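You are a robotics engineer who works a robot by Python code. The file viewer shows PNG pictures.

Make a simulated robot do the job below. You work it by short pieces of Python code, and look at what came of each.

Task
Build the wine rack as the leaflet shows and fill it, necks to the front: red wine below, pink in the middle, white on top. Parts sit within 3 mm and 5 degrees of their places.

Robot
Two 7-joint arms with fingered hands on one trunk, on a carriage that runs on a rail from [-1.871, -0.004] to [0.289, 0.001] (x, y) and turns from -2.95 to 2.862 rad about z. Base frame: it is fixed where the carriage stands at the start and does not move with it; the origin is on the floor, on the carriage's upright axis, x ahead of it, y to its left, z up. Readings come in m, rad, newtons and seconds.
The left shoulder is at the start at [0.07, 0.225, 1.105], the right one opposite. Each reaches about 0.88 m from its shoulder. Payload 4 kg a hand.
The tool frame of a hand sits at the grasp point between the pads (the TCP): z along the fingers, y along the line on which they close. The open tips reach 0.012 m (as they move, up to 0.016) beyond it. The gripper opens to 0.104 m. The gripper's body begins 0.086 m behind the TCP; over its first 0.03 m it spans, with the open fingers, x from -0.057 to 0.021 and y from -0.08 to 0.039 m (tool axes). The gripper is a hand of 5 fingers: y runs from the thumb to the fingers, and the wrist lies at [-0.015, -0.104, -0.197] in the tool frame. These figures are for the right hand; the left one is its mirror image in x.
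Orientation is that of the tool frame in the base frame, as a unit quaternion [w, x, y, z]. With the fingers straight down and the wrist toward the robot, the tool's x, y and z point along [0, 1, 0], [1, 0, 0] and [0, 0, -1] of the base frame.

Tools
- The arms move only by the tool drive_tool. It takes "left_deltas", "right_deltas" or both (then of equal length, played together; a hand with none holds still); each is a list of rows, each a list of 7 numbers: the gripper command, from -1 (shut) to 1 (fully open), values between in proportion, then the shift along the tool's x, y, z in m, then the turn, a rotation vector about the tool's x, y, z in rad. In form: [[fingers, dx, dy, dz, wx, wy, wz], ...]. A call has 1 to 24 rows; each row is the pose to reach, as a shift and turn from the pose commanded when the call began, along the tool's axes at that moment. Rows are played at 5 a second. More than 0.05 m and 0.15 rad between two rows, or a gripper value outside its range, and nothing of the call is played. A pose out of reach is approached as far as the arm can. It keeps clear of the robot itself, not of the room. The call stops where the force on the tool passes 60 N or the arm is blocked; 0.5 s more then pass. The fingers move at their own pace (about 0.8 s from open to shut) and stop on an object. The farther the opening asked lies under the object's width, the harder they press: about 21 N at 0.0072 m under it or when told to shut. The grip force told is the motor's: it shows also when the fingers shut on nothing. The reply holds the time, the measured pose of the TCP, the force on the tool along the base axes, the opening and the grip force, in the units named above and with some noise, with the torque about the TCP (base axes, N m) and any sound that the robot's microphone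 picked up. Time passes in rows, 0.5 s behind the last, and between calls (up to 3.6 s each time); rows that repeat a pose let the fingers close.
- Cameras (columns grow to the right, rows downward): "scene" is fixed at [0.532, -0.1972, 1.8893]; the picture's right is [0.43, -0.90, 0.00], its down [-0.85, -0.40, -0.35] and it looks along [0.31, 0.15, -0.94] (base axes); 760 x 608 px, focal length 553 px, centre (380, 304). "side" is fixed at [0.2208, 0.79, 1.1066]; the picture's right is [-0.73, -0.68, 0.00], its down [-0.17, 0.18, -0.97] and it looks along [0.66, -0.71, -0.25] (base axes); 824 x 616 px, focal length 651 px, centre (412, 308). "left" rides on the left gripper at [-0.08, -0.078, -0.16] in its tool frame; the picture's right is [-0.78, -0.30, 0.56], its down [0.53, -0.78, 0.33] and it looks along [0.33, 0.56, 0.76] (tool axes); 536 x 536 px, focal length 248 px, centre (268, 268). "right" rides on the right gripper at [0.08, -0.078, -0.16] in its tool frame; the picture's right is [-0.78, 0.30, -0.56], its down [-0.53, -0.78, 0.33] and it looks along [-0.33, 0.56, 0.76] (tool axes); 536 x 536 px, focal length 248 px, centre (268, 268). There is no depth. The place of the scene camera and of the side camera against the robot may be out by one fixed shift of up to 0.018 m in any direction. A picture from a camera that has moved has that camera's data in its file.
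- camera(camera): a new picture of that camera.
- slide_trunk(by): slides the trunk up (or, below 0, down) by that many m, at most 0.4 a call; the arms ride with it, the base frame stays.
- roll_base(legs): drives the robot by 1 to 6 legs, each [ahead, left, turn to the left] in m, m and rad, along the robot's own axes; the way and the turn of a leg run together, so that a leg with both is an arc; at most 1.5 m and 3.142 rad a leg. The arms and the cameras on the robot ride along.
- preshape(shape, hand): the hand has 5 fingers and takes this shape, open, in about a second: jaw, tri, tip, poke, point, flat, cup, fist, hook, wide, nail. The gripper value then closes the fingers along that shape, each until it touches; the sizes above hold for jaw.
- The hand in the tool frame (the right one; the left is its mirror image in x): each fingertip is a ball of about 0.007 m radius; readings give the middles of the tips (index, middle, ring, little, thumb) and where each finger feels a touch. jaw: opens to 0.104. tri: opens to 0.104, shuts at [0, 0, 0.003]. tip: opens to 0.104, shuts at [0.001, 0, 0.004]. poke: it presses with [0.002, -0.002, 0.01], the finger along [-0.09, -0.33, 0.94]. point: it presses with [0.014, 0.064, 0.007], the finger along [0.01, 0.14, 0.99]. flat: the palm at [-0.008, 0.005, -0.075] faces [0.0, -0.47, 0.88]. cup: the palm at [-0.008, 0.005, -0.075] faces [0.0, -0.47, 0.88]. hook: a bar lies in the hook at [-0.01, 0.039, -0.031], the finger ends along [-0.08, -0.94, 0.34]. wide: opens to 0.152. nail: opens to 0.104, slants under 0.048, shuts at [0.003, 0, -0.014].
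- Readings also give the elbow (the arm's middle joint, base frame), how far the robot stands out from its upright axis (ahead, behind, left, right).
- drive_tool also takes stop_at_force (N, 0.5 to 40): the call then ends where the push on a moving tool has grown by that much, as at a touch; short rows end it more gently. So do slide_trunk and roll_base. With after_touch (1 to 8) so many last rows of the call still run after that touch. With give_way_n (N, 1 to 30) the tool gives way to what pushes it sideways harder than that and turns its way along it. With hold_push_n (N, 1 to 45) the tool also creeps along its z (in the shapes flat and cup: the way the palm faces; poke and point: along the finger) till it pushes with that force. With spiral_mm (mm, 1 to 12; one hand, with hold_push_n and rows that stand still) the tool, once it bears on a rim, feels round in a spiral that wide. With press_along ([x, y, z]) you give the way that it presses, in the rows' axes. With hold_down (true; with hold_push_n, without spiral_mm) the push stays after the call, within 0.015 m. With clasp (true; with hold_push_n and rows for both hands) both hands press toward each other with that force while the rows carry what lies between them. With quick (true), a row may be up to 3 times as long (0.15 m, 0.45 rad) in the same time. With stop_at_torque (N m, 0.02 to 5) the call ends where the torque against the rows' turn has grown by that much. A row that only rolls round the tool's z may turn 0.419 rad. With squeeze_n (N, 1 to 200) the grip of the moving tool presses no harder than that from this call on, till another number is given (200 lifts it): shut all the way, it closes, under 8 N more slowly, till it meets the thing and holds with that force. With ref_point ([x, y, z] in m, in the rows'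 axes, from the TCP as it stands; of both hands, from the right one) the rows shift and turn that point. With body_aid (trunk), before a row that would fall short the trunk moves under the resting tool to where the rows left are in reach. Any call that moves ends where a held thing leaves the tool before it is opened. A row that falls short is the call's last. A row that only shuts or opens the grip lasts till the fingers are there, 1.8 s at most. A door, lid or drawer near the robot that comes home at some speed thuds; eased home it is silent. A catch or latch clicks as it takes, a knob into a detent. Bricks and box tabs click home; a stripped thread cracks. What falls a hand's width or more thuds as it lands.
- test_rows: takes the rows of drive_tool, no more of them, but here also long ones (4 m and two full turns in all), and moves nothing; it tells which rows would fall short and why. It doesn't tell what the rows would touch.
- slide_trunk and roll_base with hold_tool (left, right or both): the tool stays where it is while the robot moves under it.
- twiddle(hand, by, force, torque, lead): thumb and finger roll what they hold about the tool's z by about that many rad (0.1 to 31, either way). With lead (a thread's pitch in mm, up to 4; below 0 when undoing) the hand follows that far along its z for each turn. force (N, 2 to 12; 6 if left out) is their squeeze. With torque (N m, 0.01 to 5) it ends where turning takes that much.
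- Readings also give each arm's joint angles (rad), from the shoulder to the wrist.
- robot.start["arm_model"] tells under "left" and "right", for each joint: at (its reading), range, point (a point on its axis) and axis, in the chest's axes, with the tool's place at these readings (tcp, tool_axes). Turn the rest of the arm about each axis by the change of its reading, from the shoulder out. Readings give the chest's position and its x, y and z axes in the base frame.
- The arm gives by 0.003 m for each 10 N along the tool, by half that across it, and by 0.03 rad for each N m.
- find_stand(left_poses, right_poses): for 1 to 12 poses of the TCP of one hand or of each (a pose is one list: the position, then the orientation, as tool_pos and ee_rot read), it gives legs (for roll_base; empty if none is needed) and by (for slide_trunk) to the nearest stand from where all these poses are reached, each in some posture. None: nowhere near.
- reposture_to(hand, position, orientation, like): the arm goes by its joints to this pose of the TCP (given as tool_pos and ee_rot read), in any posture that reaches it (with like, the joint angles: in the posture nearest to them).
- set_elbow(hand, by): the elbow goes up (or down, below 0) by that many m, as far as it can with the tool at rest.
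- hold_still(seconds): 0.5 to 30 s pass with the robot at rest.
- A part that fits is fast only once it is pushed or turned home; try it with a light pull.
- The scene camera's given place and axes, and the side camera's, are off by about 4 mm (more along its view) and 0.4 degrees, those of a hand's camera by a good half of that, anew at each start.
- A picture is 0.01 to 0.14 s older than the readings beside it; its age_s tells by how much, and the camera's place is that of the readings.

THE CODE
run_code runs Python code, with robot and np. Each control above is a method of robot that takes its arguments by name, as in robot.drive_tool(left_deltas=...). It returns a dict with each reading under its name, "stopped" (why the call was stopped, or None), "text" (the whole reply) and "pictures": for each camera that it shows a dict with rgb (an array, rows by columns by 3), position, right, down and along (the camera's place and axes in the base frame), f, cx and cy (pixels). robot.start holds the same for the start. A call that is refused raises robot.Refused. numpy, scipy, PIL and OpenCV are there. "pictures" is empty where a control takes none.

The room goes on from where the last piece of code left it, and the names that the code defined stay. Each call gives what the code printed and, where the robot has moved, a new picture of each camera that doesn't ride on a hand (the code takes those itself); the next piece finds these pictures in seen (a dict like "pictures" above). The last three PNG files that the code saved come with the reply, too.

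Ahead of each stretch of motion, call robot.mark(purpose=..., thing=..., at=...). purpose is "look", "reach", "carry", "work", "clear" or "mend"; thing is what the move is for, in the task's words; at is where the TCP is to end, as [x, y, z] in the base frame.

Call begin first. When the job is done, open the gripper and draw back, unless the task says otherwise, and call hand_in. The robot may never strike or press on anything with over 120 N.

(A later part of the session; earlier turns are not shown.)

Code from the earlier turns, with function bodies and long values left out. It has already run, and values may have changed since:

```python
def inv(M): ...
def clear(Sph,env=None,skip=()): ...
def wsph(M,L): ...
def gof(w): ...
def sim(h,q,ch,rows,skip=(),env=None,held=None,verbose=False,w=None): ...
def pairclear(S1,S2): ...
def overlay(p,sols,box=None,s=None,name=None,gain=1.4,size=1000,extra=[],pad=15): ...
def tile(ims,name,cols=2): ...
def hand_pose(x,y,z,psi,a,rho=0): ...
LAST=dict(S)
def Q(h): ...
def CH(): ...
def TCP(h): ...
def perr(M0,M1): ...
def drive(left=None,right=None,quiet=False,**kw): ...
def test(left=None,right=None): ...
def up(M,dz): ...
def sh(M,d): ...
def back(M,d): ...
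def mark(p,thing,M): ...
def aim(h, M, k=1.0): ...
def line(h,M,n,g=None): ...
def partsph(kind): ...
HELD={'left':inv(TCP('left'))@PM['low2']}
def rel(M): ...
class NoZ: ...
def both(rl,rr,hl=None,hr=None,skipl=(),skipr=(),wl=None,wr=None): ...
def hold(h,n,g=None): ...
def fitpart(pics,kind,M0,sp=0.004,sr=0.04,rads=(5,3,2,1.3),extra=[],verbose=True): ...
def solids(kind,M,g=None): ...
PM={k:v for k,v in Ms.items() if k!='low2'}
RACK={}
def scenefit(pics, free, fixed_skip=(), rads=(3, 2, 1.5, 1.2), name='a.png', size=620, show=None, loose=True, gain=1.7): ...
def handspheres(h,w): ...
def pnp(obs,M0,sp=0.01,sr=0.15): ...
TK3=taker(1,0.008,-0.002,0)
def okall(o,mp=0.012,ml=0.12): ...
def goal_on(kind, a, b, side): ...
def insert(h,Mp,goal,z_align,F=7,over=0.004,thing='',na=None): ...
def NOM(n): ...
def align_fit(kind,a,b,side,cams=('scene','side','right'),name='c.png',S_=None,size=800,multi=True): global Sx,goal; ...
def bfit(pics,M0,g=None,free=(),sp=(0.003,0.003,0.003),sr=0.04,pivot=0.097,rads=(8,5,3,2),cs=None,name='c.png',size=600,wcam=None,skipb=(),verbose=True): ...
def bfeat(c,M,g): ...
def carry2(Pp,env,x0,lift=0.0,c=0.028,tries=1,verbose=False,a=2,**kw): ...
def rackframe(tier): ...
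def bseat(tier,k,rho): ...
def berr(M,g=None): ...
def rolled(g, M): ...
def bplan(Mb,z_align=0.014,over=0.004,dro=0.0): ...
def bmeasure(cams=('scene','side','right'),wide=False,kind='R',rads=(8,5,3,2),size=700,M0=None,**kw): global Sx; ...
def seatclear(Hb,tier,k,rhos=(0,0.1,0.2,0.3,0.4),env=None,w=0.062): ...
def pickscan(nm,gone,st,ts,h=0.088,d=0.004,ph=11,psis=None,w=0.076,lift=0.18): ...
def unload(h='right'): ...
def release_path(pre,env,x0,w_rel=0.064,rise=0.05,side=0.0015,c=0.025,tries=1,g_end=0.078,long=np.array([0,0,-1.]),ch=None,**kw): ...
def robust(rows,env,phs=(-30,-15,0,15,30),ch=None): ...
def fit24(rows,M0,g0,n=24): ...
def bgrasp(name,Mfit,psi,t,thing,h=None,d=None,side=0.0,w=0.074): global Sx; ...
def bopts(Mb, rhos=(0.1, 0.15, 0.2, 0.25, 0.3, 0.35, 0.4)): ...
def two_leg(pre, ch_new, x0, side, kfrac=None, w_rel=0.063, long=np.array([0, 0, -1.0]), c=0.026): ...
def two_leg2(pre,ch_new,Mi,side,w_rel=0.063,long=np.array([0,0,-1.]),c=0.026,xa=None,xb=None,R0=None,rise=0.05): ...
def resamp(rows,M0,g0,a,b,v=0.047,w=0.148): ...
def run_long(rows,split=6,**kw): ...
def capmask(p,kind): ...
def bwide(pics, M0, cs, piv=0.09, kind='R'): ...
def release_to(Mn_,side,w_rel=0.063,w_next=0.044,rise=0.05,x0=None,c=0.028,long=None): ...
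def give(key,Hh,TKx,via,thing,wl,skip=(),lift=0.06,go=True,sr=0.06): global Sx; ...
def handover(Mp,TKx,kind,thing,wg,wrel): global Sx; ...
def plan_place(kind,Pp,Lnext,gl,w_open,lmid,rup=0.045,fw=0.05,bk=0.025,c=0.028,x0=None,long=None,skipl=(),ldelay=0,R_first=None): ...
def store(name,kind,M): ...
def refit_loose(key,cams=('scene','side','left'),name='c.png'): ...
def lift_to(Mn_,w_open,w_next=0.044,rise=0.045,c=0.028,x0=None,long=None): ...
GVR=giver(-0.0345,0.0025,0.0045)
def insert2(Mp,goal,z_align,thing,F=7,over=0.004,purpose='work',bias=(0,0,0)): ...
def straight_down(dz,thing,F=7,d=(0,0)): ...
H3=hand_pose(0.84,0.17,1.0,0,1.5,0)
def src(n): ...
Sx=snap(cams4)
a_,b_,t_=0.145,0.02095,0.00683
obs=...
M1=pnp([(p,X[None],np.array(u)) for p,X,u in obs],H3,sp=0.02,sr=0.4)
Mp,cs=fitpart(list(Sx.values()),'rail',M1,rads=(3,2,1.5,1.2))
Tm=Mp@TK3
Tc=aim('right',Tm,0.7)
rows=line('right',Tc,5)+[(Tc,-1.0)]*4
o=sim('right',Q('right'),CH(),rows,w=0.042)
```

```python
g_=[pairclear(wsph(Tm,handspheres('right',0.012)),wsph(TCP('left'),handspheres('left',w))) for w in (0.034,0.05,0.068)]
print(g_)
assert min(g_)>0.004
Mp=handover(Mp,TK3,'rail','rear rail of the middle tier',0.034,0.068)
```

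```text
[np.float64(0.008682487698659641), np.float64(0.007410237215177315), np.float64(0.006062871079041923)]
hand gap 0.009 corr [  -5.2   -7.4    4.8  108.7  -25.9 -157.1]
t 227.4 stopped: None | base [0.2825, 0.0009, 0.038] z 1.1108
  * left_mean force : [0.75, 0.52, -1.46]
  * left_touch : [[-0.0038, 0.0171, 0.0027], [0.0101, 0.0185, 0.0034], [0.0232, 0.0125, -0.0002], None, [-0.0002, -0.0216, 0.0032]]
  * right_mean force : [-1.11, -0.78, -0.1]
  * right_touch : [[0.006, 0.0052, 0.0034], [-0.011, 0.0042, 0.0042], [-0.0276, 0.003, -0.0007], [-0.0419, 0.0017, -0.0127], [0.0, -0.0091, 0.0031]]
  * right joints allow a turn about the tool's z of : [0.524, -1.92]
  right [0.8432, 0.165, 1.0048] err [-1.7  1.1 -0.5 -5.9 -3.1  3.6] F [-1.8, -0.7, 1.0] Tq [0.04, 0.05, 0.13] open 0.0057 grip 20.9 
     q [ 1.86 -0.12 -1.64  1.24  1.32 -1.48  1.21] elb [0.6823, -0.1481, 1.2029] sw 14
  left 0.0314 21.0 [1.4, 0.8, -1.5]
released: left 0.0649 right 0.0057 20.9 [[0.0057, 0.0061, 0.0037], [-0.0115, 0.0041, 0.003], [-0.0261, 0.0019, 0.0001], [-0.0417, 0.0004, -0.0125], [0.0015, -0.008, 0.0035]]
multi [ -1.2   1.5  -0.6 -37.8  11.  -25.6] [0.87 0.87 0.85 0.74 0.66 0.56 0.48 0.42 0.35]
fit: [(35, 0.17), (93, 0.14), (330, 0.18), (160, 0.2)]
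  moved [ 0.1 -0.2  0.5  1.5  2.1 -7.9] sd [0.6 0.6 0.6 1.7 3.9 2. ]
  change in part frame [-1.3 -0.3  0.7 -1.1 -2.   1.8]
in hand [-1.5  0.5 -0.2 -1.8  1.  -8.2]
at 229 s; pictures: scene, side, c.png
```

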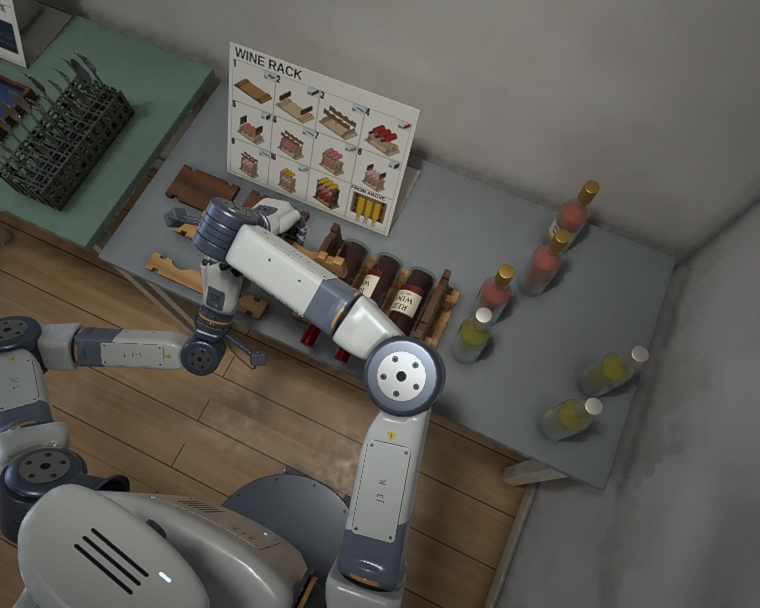

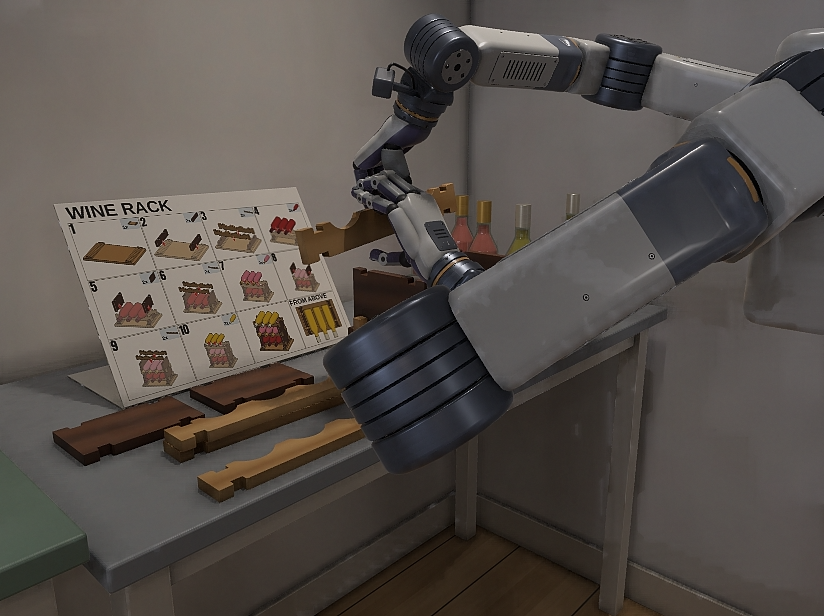

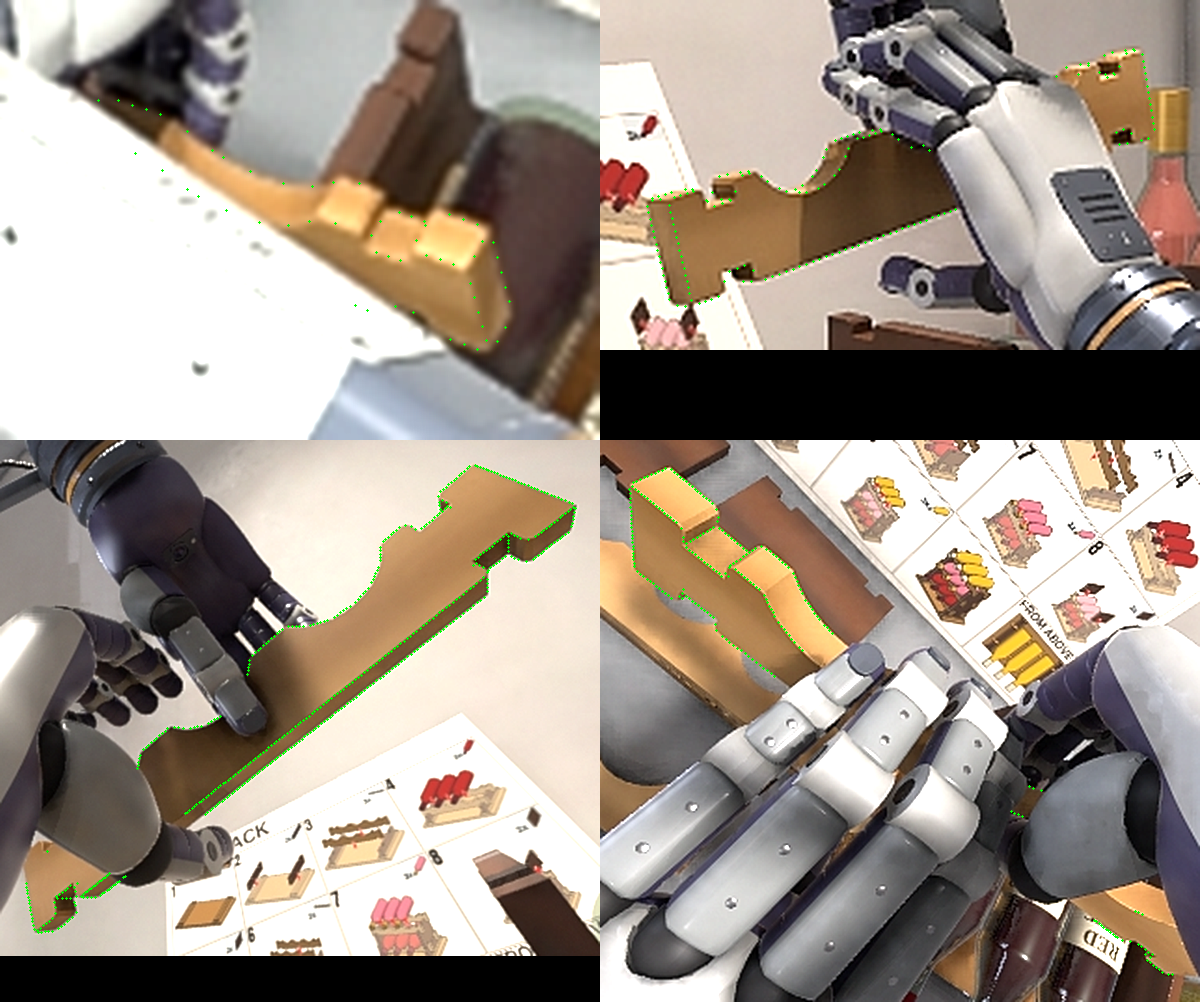

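```python
goal=goal_on('rail','t0L','t0R',1);print(rel(inv(NOM('r1B'))@goal), goal[:3,3]);Pp=up(goal,0.028)@inv(HELD['right'])
Gr=PM['r2_2']@GVR;Ln=up(Gr,0.04)
rl,rr,o=plan_place('rail',Pp,Ln,gof(0.068),0.068,[0.82,0.33,0.95],fw=0.06,bk=0.03)
print(np.round([m[:3,3] for m,g in rr],3));print(np.round([m[:3,3] for m,g in rl],3))
```

```text
[-0.2  1.6  0.6  0.   0.2  0. ] [ 0.9428 -0.0025  0.9189]
opt cost 0.268 minclear 0.056 [ 0.004 -0.001  0.001 -0.003  0.009  0.001 -0.001 -0.    -0.002  0.003  0.002]
left n 16 err 0.0000 lim 0.14 | hand 0.031 r2_2 s40 r15 | arm 0.176 table s9 r0 | q [ 1.19  1.13 -1.34  1.7   1.01 -0.93  0.67] elb [0.49 0.53 1.05]
right n 16 err 0.0000 lim 0.30 | hand 0.011 t0R s105 r9 | arm 0.136 W1 s8 r9 | q [ 1.72  0.4  -1.7   1.51  1.11 -1.15  1.13] elb [ 0.68 -0.33  1.16]
pair [0.017, 0.038, 0.069, 0.075, 0.08, 0.105, 0.146, 0.173, 0.188, 0.194, 0.197, 0.2, 0.204, 0.204, 0.19, 0.186]
test: ['every row is in reach']
part-left [0.023 0.051 0.069 0.075 0.08  0.105 0.146 0.173 0.188 0.194 0.197 0.2   0.204 0.204 0.19  0.186]
env r [74, 71, 66, 61, 58, 56, 53, 35, 18, 10, 10, 10, 10, 10, 10, 10]
env l [86, 89, 92, 100, 114, 134, 151, 145, 138, 126, 111, 97, 82, 66, 44, 31] True 16
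[[ 0.854  0.159  1.005]
 [ 0.872  0.147  1.003]
 [ 0.891  0.12   1.001]
 [ 0.904  0.091  0.999]
 [ 0.916  0.06   0.997]
 [ 0.927  0.03   0.994]
 [ 0.939 -0.     0.989]
 [ 0.943 -0.011  0.97 ]
 [ 0.943 -0.012  0.953]
 [ 0.943 -0.012  0.945]]
[[0.821 0.204 1.005]
 [0.806 0.204 1.006]
 [0.806 0.209 1.004]
 [0.808 0.221 0.999]
 [0.809 0.238 0.991]
 [0.812 0.26  0.981]
 [0.815 0.283 0.971]
 [0.817 0.306 0.961]
 [0.821 0.326 0.949]
 [0.83  0.337 0.934]
 [0.84  0.345 0.916]
 [0.85  0.353 0.899]
 [0.861 0.361 0.882]
 [0.871 0.369 0.863]
 [0.876 0.373 0.838]
 [0.877 0.373 0.823]]
at 229 s; pictures: scene, side
```

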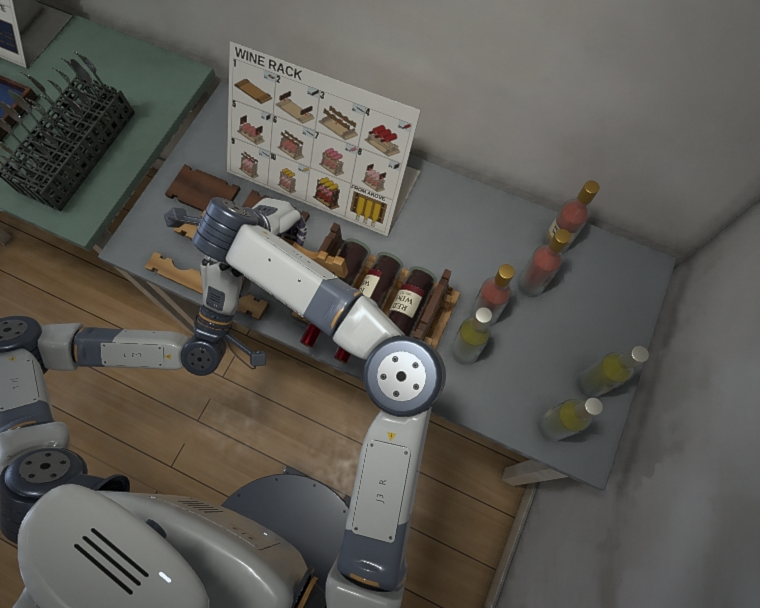

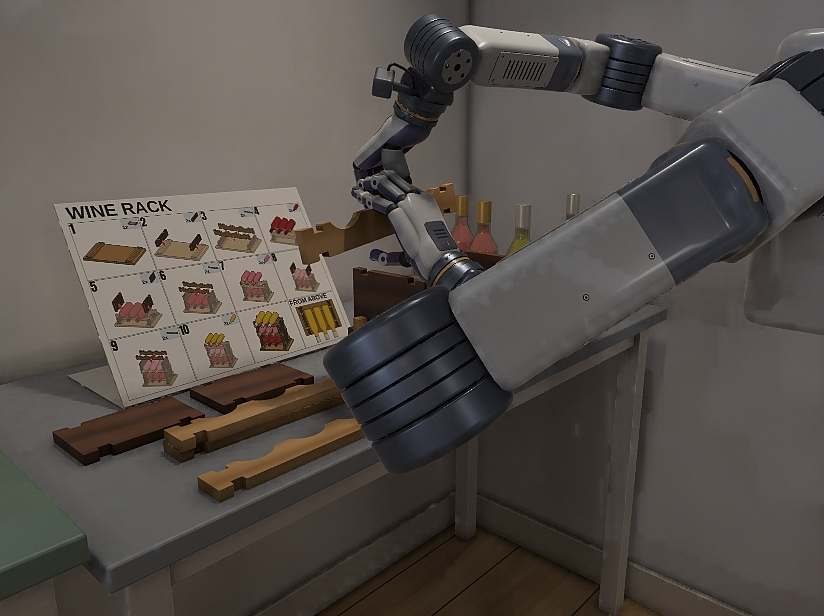

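```python
mark('carry','rear rail of the middle tier',goal@inv(HELD['right']))
r=drive(left=rl,right=rr)
Mp,g2,Ms,cs=align_fit('rail','t0L','t0R',1)
```

```text
t 232.6 stopped: None | base [0.2825, 0.0009, 0.038] z 1.111
  * right_touch : [[0.0067, 0.0059, 0.0045], [-0.0114, 0.0041, 0.0023], [-0.0269, 0.002, 0.0004], [-0.0423, 0.0006, -0.0129], [-0.0005, -0.0095, 0.0033]]
  * left joints allow a turn about the tool's z of : [2.967, -2.793]
  * right joints allow a turn about the tool's z of : [1.92, -1.92]
  left [0.8739, 0.3733, 0.8251] err [-3.5 -0.2  1.9  7.1  1.4  3. ] F [0.2, 0.5, 0.6] Tq [0.0, -0.04, 0.04] open 0.0649 grip 0.0 
     q [ 1.18  1.13 -1.32  1.72  1.   -0.96  0.67] elb [0.4849, 0.5337, 1.0515] sw -3
  right [0.9413, -0.0104, 0.944] err [-2.1  1.6 -1.1 -2.9  2.6  6.2] F [-0.2, -0.2, 0.1] Tq [-0.03, -0.01, 0.02] open 0.0057 grip 21.6 
     q [ 1.72  0.4  -1.7   1.52  1.11 -1.15  1.13] elb [0.6816, -0.3254, 1.1591] sw 8
multi [-0.2 -0.6  0.   1.9 -9.1 24.7] [0.9  0.9  0.9  0.9  0.9  0.9  0.89 0.58 0.38]
fit: [(508, 0.14), (905, 0.21), (624, 0.16)]
  obj 0 rail moved [ 0.1 -0.1  0.2  1.2 -1.4  0.5] sd [0.2 0.2 0.4 3.1 3.2 1.7]
  pic shifts [[-0.2, -0.2, 0.2, 0.1, -0.1, -0.0], [-0.5, -0.0, 0.5, 0.1, -0.1, 0.0], [0.6, 0.3, 1.4, 3.1, 1.9, 1.1]]
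  in-hand change [ 0.7  0.2  0.4  0.6  1.4 -0.2]  part vs goal [-0.9 27.1  2.5  0.5  1.8 -0. ]
fit: [(506, 0.14), (905, 0.21), (630, 0.12)]
  obj 0 rail moved [ 0.1  0.4 -0.4 -0.5 -1.   0.1] sd [0.3 0.3 0.5 3.2 3.3 1.7]
  obj 1 tall moved [ 0.  -0.   0.  -4.6 -4.8  0.3] sd [0.4 0.2 0.6 2.3 7.9 2.9]
  obj 2 tall moved [ -0.2  -0.2  -0.3 -14.6  11.1  -3.2] sd [ 0.4  0.5  0.6 10.2  8.8  7.8]
  pic shifts [[-0.2, -0.1, 0.1, 0.1, -0.1, 0.0], [-0.5, -0.1, 0.5, 0.1, -0.1, 0.0], [0.5, 0.7, 0.9, 2.4, 0.9, 1.2]]
  t0L vs stored [ 0.   0.   0.  -0.3  0.   0.3]
  t0R vs stored [-0.2 -0.3  0.2 -0.8 -0.2 -0.6]
  goal moved [-0.2 -0.3 -0.1  0.   0.1  0. ]  part vs new goal [-1.  27.   2.5  0.5  1.7  0. ]
  notch offset at t0L [-5.9  0.9 26.5]
  notch offset at t0R [ 1.2  1.  27.4]
at 233 s; pictures: scene, side, c.png
```

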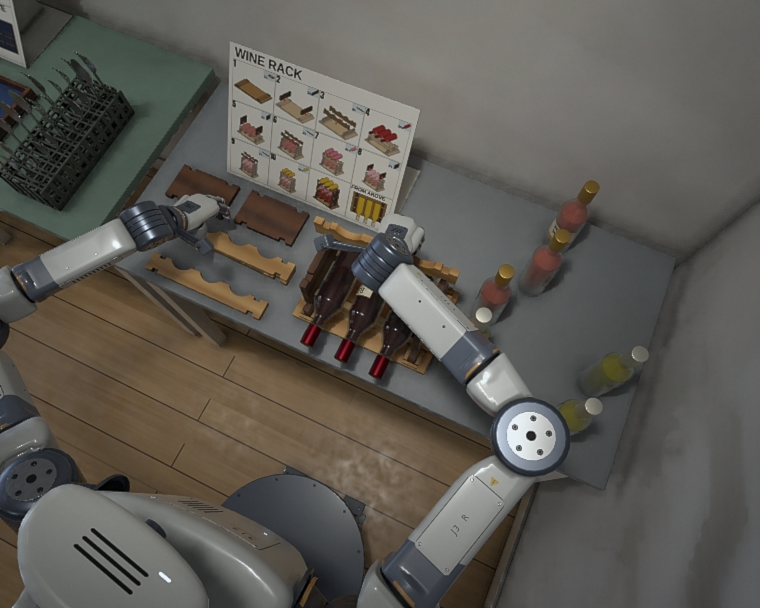

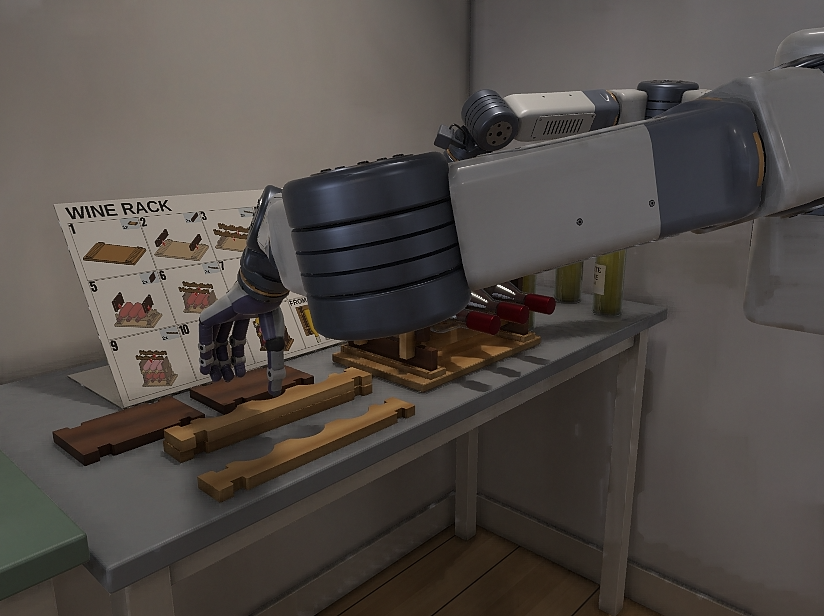

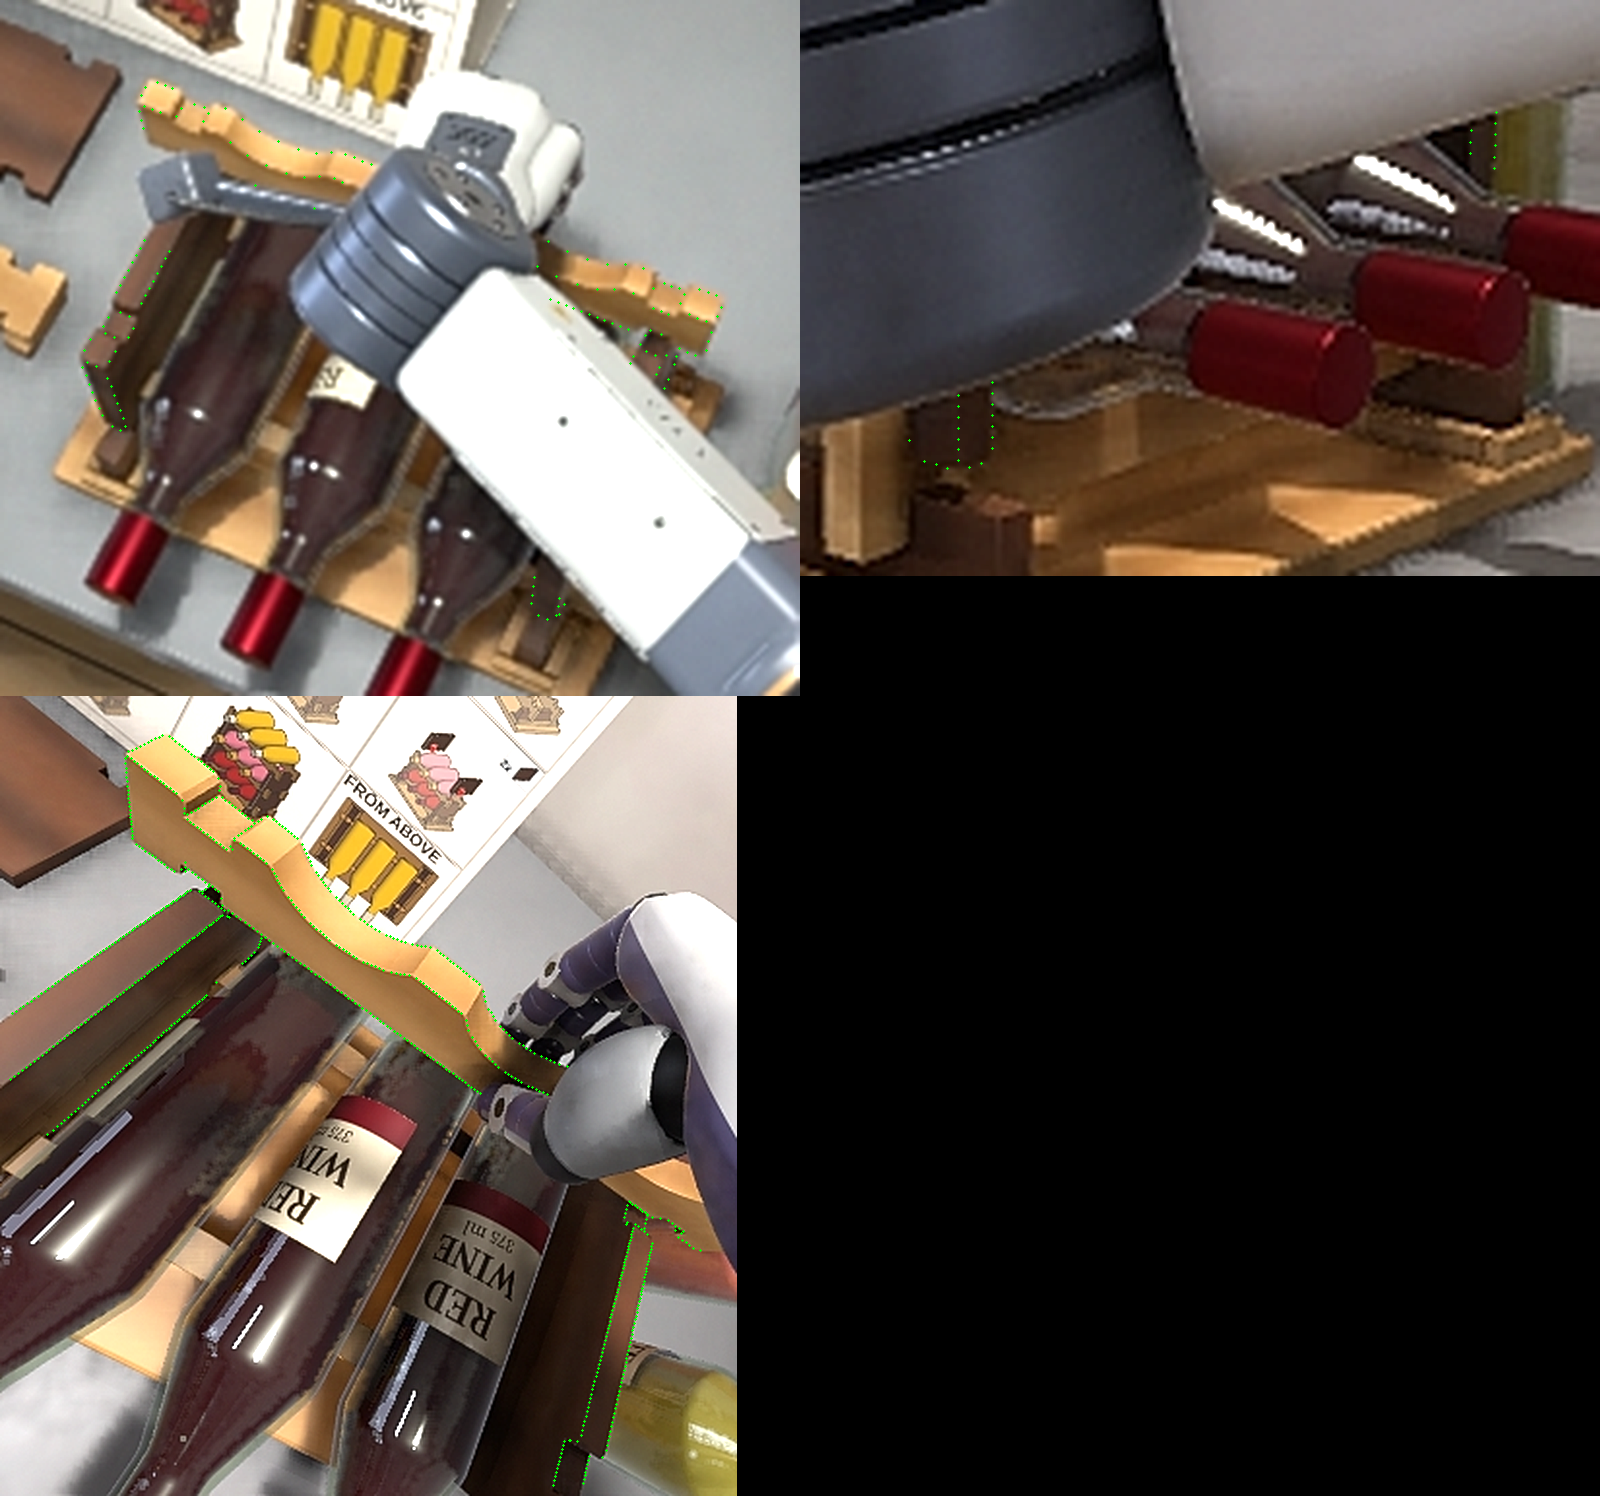

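```python
goal=g2
r=insert('right',Mp,goal,0.020,F=7,over=0.004,thing='rear rail of the middle tier',na=3)
Mp,g2,Ms,cs=align_fit('rail','t0L','t0R',1,multi=False)
```

```text
t 235.0 stopped: None | base [0.2825, 0.0009, 0.038] z 1.1121
  * right_touch : [[0.0058, 0.0067, 0.004], [-0.0092, 0.0032, 0.0038], [-0.0271, 0.0018, -0.0001], [-0.0421, 0.0015, -0.012], [-0.0003, -0.0089, 0.0038]]
  * right joints allow a turn about the tool's z of : [1.745, -1.92]
  right [0.9453, -0.0129, 0.918] err [-0.3  0.2  3.9 -8.7 -3.5  0.6] F [-0.7, -0.4, 4.4] Tq [-0.03, 0.06, -0.04] open 0.0057 grip 20.7 
     q [ 1.67  0.39 -1.72  1.5   1.06 -1.15  1.18] elb [0.6856, -0.3195, 1.1413] sw 8
went down 26.0 of 27.0
fit: [(500, 0.14), (903, 0.21), (430, 0.12)]
  obj 0 rail moved [-1.4 -0.6  0.7 30.8 -2.7  6.7] sd [0.4 0.4 0.8 5.8 8.3 3. ]
  obj 1 tall moved [ 0.3  0.  -0.  -5.1 -2.8  1.8] sd [0.3 0.3 0.5 2.1 7.4 2.9]
  obj 2 tall moved [ -0.3   0.   -0.1 -11.    5.9   1.9] sd [0.4 0.5 0.5 9.9 8.4 9. ]
  pic shifts [[-0.1, -0.2, 0.4, 0.1, -0.0, 0.0], [-0.5, -0.0, 0.5, 0.2, -0.0, -0.0], [0.4, 0.7, -0.2, -0.3, -0.9, 0.4]]
  t0L vs stored [ 0.3 -0.  -0.  -0.3  0.1  0.2]
  t0R vs stored [-0.3 -0.1 -0.  -0.6  0.1 -0.3]
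  goal moved [-0.2  0.1  0.   0.  -0.2  0. ]  part vs new goal [ 2.2  1.4 -0.5  0.5  0.2 -1.4]
  notch offset at t0L [ 0.2 -1.8  4.3]
  notch offset at t0R [ 1.1 -1.9 -1.5]
at 235 s; pictures: scene, side, c.png
```

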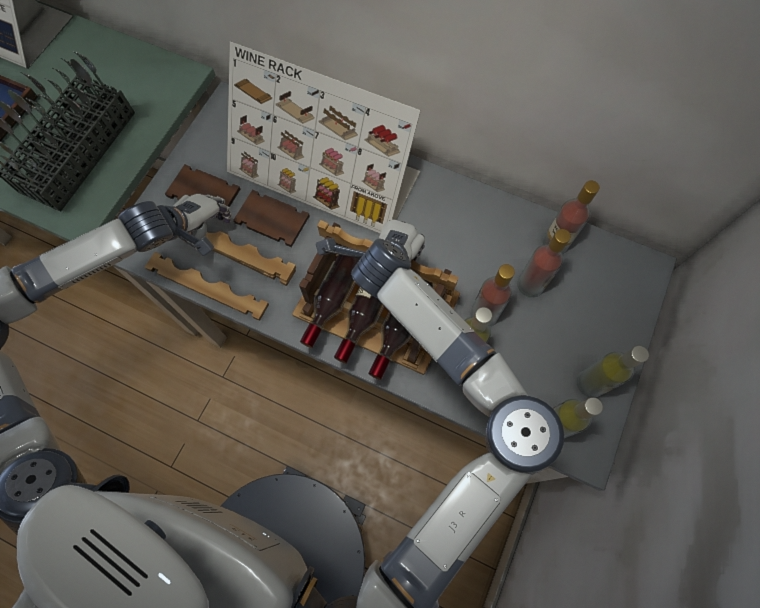

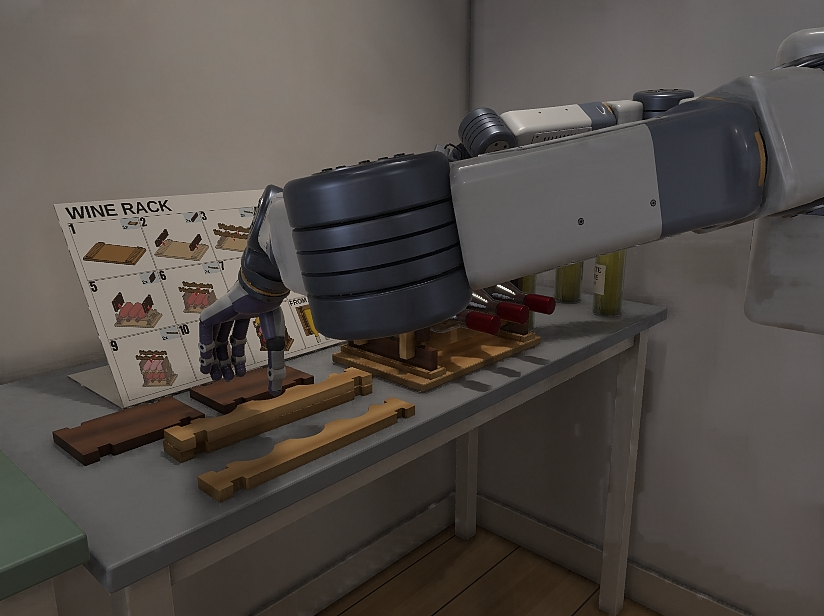

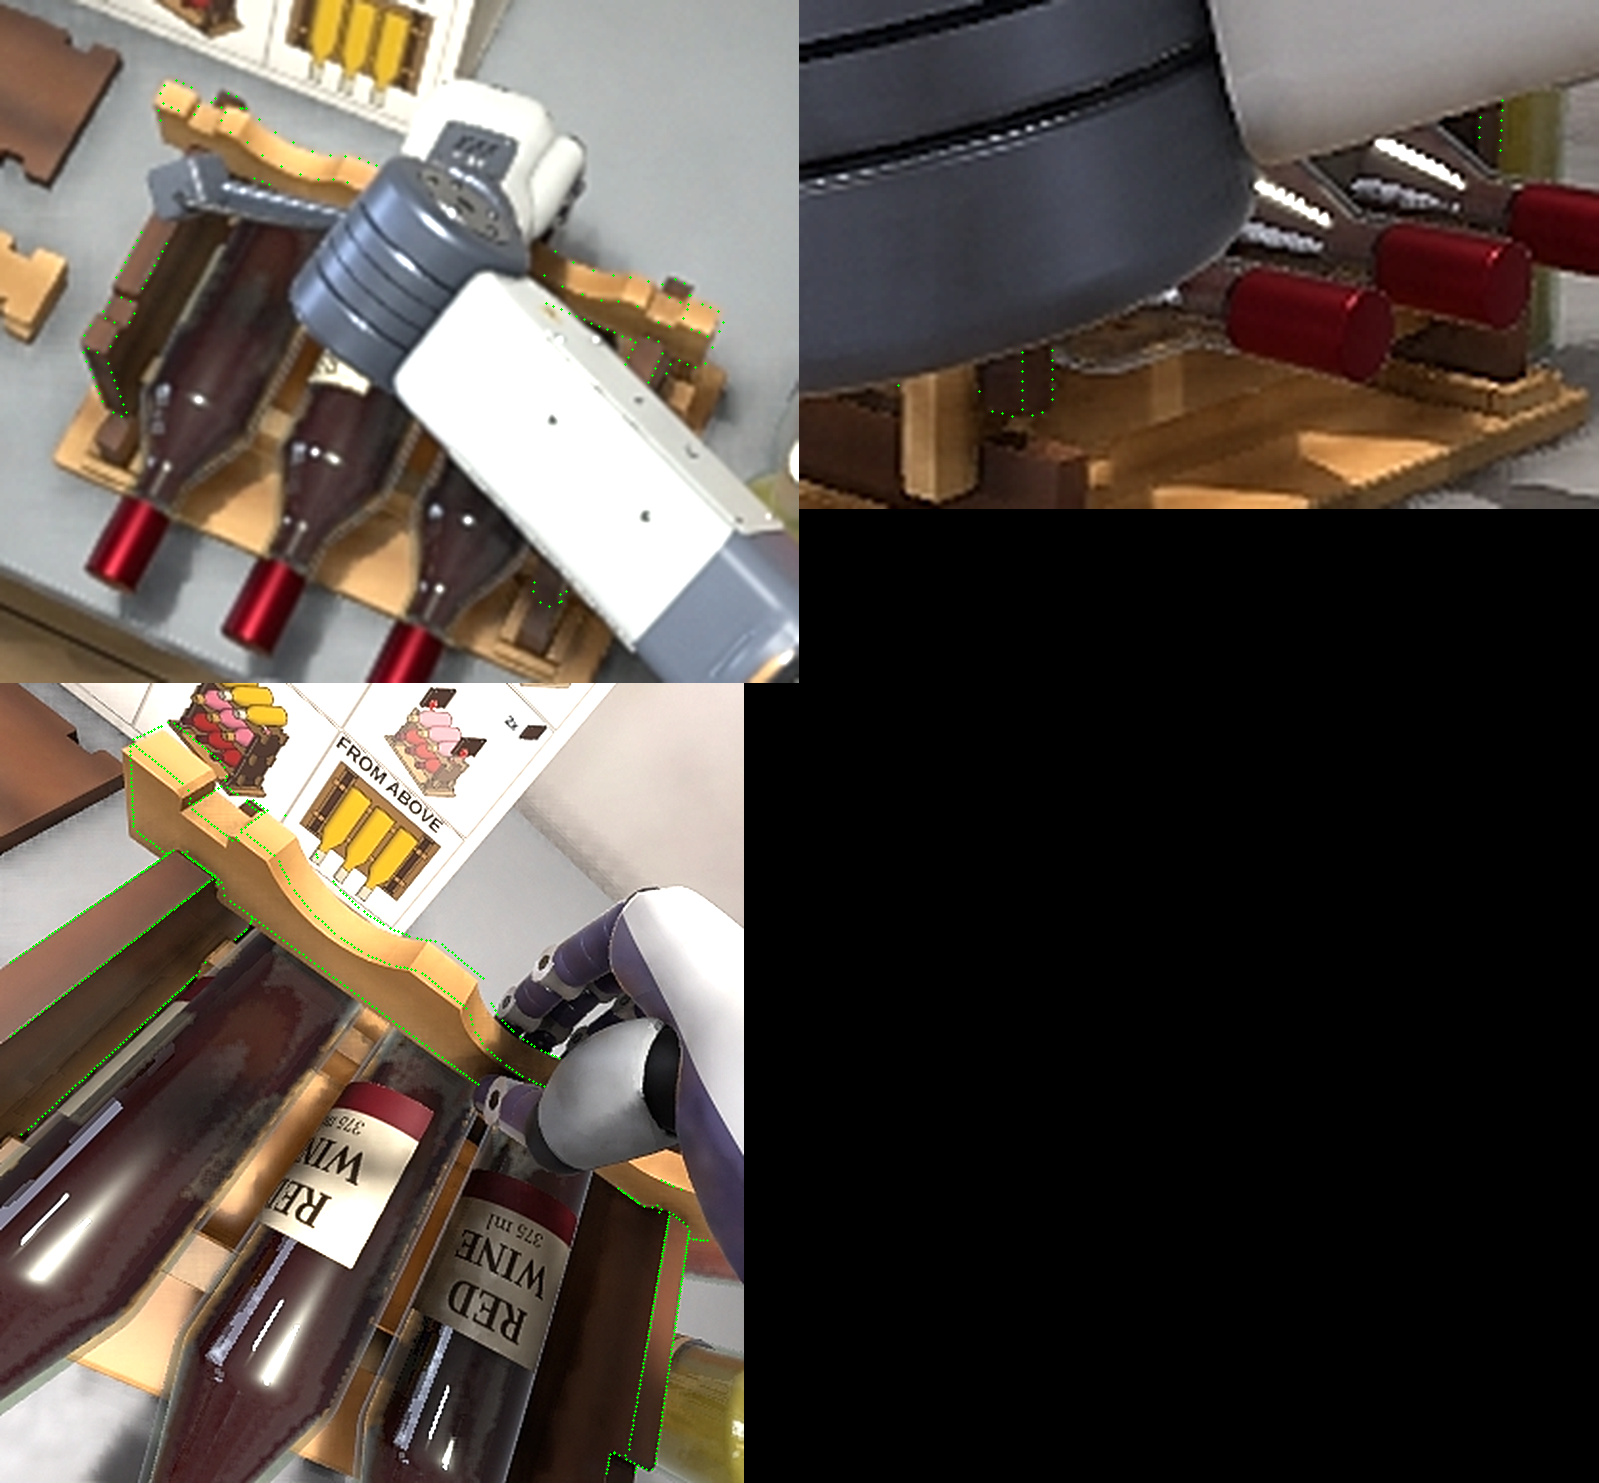

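```python
pics=[Sx[k] for k in ('scene','side','right')]
Ms,cs=scenefit(pics,[('rail',goal,0.003,0.02)]+[(RACK[n][0],RACK[n][1],0.001,0.02) for n in('t0L','t0R')],fixed_skip=('t0L','t0R'),rads=(4,3,2,1.5,1.2),name='c.png',size=800)
print(rel(inv(goal)@Ms[0]))
```

```text
fit: [(502, 0.14), (902, 0.21), (575, 0.12)]
  obj 0 rail moved [ 0.2 -0.1 -0.3 -1.1 -6.3 -0.1] sd [0.3 0.3 0.5 3.9 3.3 2. ]
  obj 1 tall moved [ -0.3  -1.    0.4 -24.4 -10.7  -1. ] sd [0.3 0.3 0.5 2.8 8.2 3.7]
  obj 2 tall moved [ -0.2   0.1  -0.2 -10.5   8.6   0.5] sd [ 0.4  0.5  0.5 10.1  8.8  9.5]
  pic shifts [[-0.2, -0.1, 0.0, 0.1, -0.1, -0.0], [-0.5, -0.0, 0.5, 0.2, -0.0, -0.0], [0.9, 0.6, -0.2, 0.3, 0.9, 0.0]]
[ 0.1 -0.3 -0.2  0.4 -0.   0.1]
at 235 s; pictures: c.png
```

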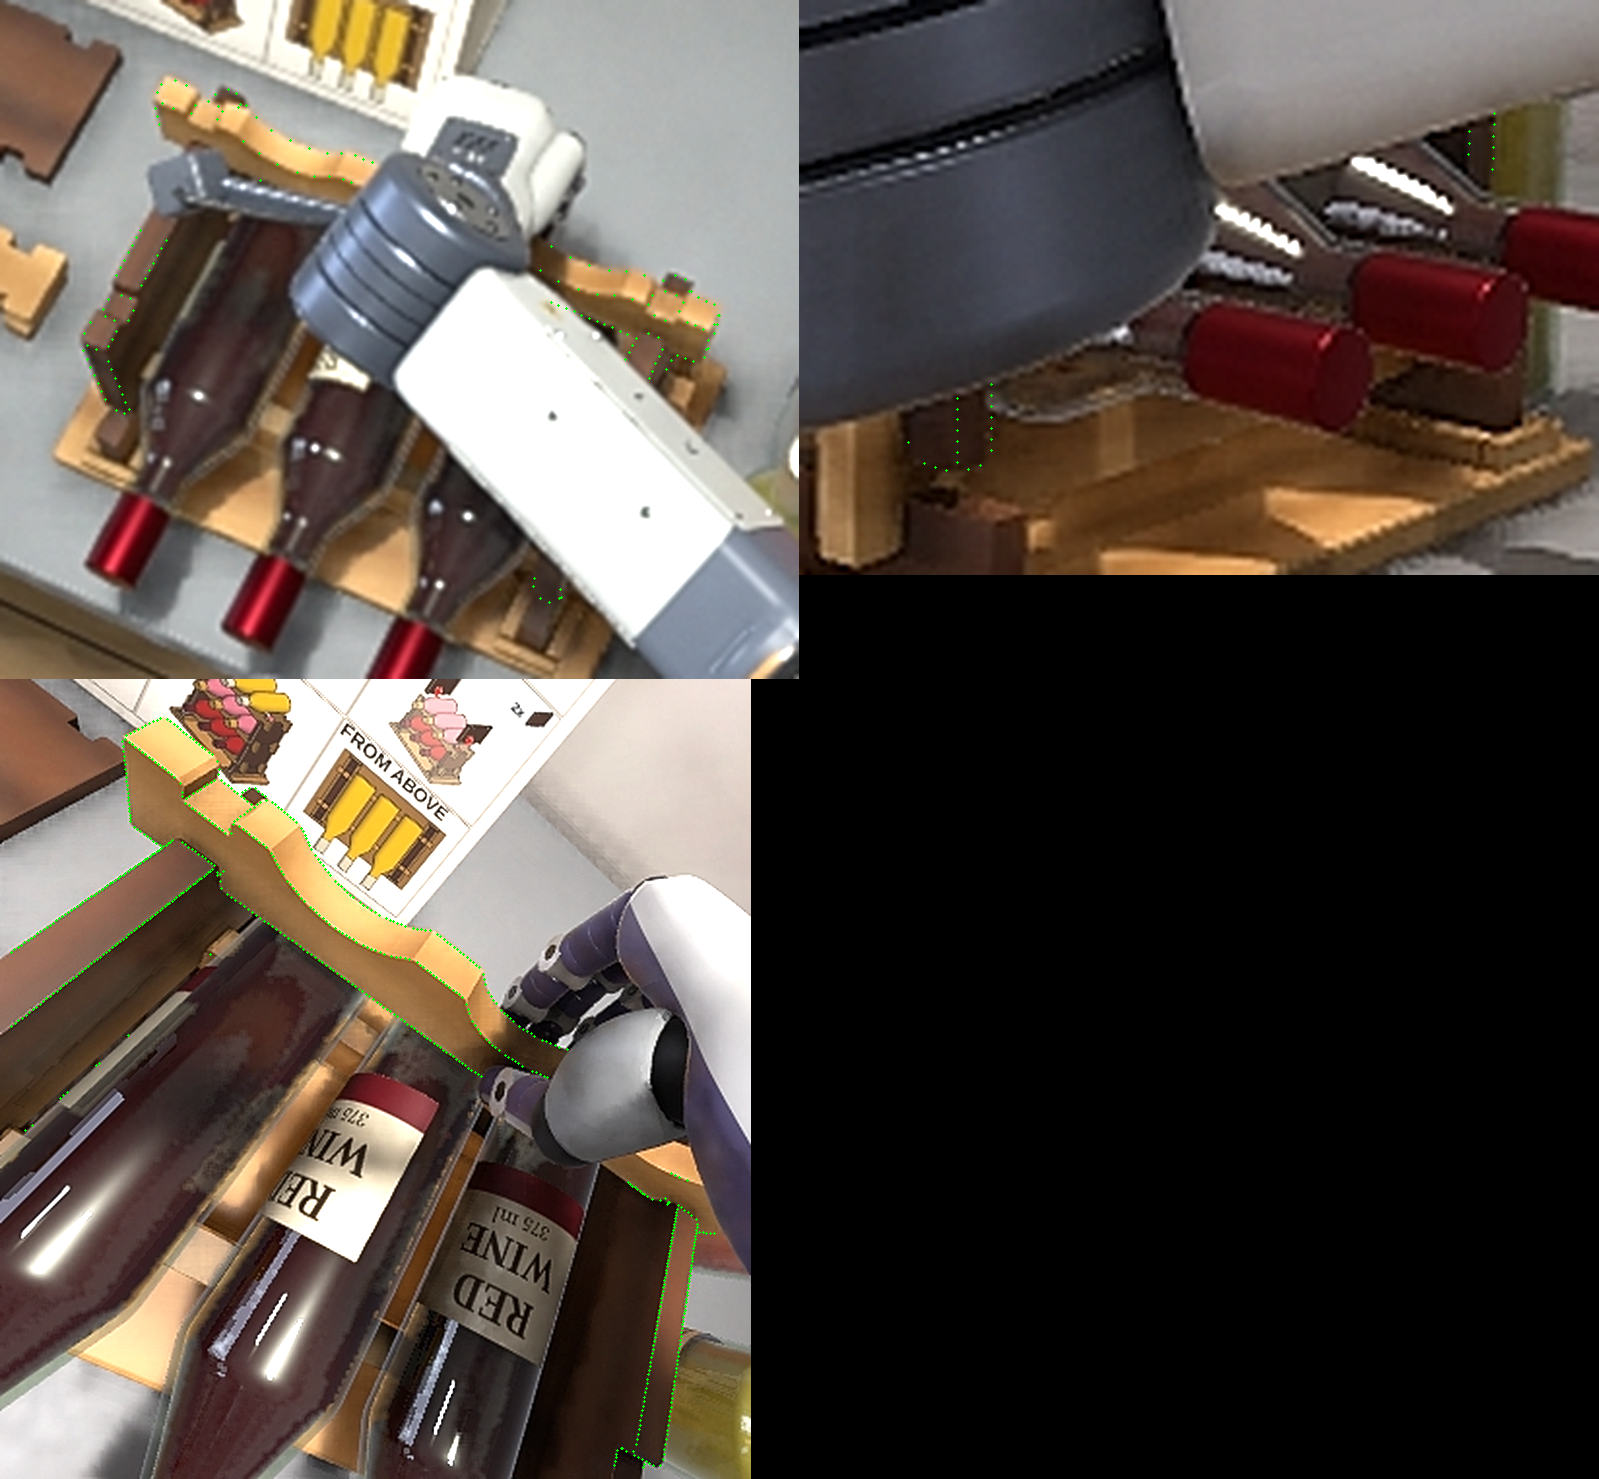

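```python
store('r1B','rail',Ms[0]);HELD['right']=inv(TCP('right'))@Ms[0]
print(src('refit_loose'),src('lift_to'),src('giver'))
Mn=refit_loose('r2_2')
Gr=Mn@GVR;Gc=aim('left',sh(Gr,np.array([0.0008,0,0])),0.7)
H3=hand_pose(0.84,0.17,1.0,0,1.5,0);Tw=back(H3@TK3,0.062);rr=lift_to(Tw,0.036)
rl=hold('left',3)+line('left',Gc,4)+[(Gc,-1.0)]*8
o=both(rl,rr,skipl=('r2_2','r2_1','table'),wl=0.068);print(okall(o),[int(clear(a[1])[0]*1000) for a in o[1]],len(rr),len(rl))
```

```text
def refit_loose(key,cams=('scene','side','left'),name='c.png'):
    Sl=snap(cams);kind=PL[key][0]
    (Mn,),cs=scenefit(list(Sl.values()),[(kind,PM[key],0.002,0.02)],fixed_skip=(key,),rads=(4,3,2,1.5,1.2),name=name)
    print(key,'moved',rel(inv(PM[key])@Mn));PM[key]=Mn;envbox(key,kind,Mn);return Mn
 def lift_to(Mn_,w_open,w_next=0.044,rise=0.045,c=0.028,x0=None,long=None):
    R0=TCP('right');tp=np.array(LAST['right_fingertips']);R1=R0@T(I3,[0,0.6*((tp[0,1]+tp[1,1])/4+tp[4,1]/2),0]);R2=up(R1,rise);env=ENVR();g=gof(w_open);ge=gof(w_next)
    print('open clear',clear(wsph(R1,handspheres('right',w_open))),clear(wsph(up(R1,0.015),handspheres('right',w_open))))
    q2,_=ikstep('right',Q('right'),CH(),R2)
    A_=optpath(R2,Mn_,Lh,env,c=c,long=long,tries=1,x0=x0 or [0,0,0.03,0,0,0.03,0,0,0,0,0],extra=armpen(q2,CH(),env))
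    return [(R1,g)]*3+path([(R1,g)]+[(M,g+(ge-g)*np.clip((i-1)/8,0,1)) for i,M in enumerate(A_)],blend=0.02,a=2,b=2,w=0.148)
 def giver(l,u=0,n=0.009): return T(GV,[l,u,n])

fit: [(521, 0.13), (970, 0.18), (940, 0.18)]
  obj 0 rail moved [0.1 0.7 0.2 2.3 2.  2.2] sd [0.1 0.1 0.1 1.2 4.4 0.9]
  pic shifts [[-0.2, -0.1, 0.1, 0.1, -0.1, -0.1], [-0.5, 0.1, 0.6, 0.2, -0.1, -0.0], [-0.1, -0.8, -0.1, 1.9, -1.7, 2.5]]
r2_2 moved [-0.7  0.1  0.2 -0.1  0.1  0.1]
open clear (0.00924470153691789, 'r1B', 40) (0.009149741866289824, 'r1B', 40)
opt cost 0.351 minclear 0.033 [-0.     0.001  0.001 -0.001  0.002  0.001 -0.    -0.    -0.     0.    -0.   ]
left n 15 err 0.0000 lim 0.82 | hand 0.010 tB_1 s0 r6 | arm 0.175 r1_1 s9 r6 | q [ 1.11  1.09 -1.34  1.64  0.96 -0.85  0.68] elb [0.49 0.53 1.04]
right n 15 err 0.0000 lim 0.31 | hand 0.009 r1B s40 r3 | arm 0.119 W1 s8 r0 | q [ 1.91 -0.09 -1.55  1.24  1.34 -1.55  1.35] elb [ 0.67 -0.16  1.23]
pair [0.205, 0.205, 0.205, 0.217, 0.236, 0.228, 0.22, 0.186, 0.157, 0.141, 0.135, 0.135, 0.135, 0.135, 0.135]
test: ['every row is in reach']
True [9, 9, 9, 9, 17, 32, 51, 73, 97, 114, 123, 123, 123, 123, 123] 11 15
at 235 s; pictures: scene, side, c.png
```

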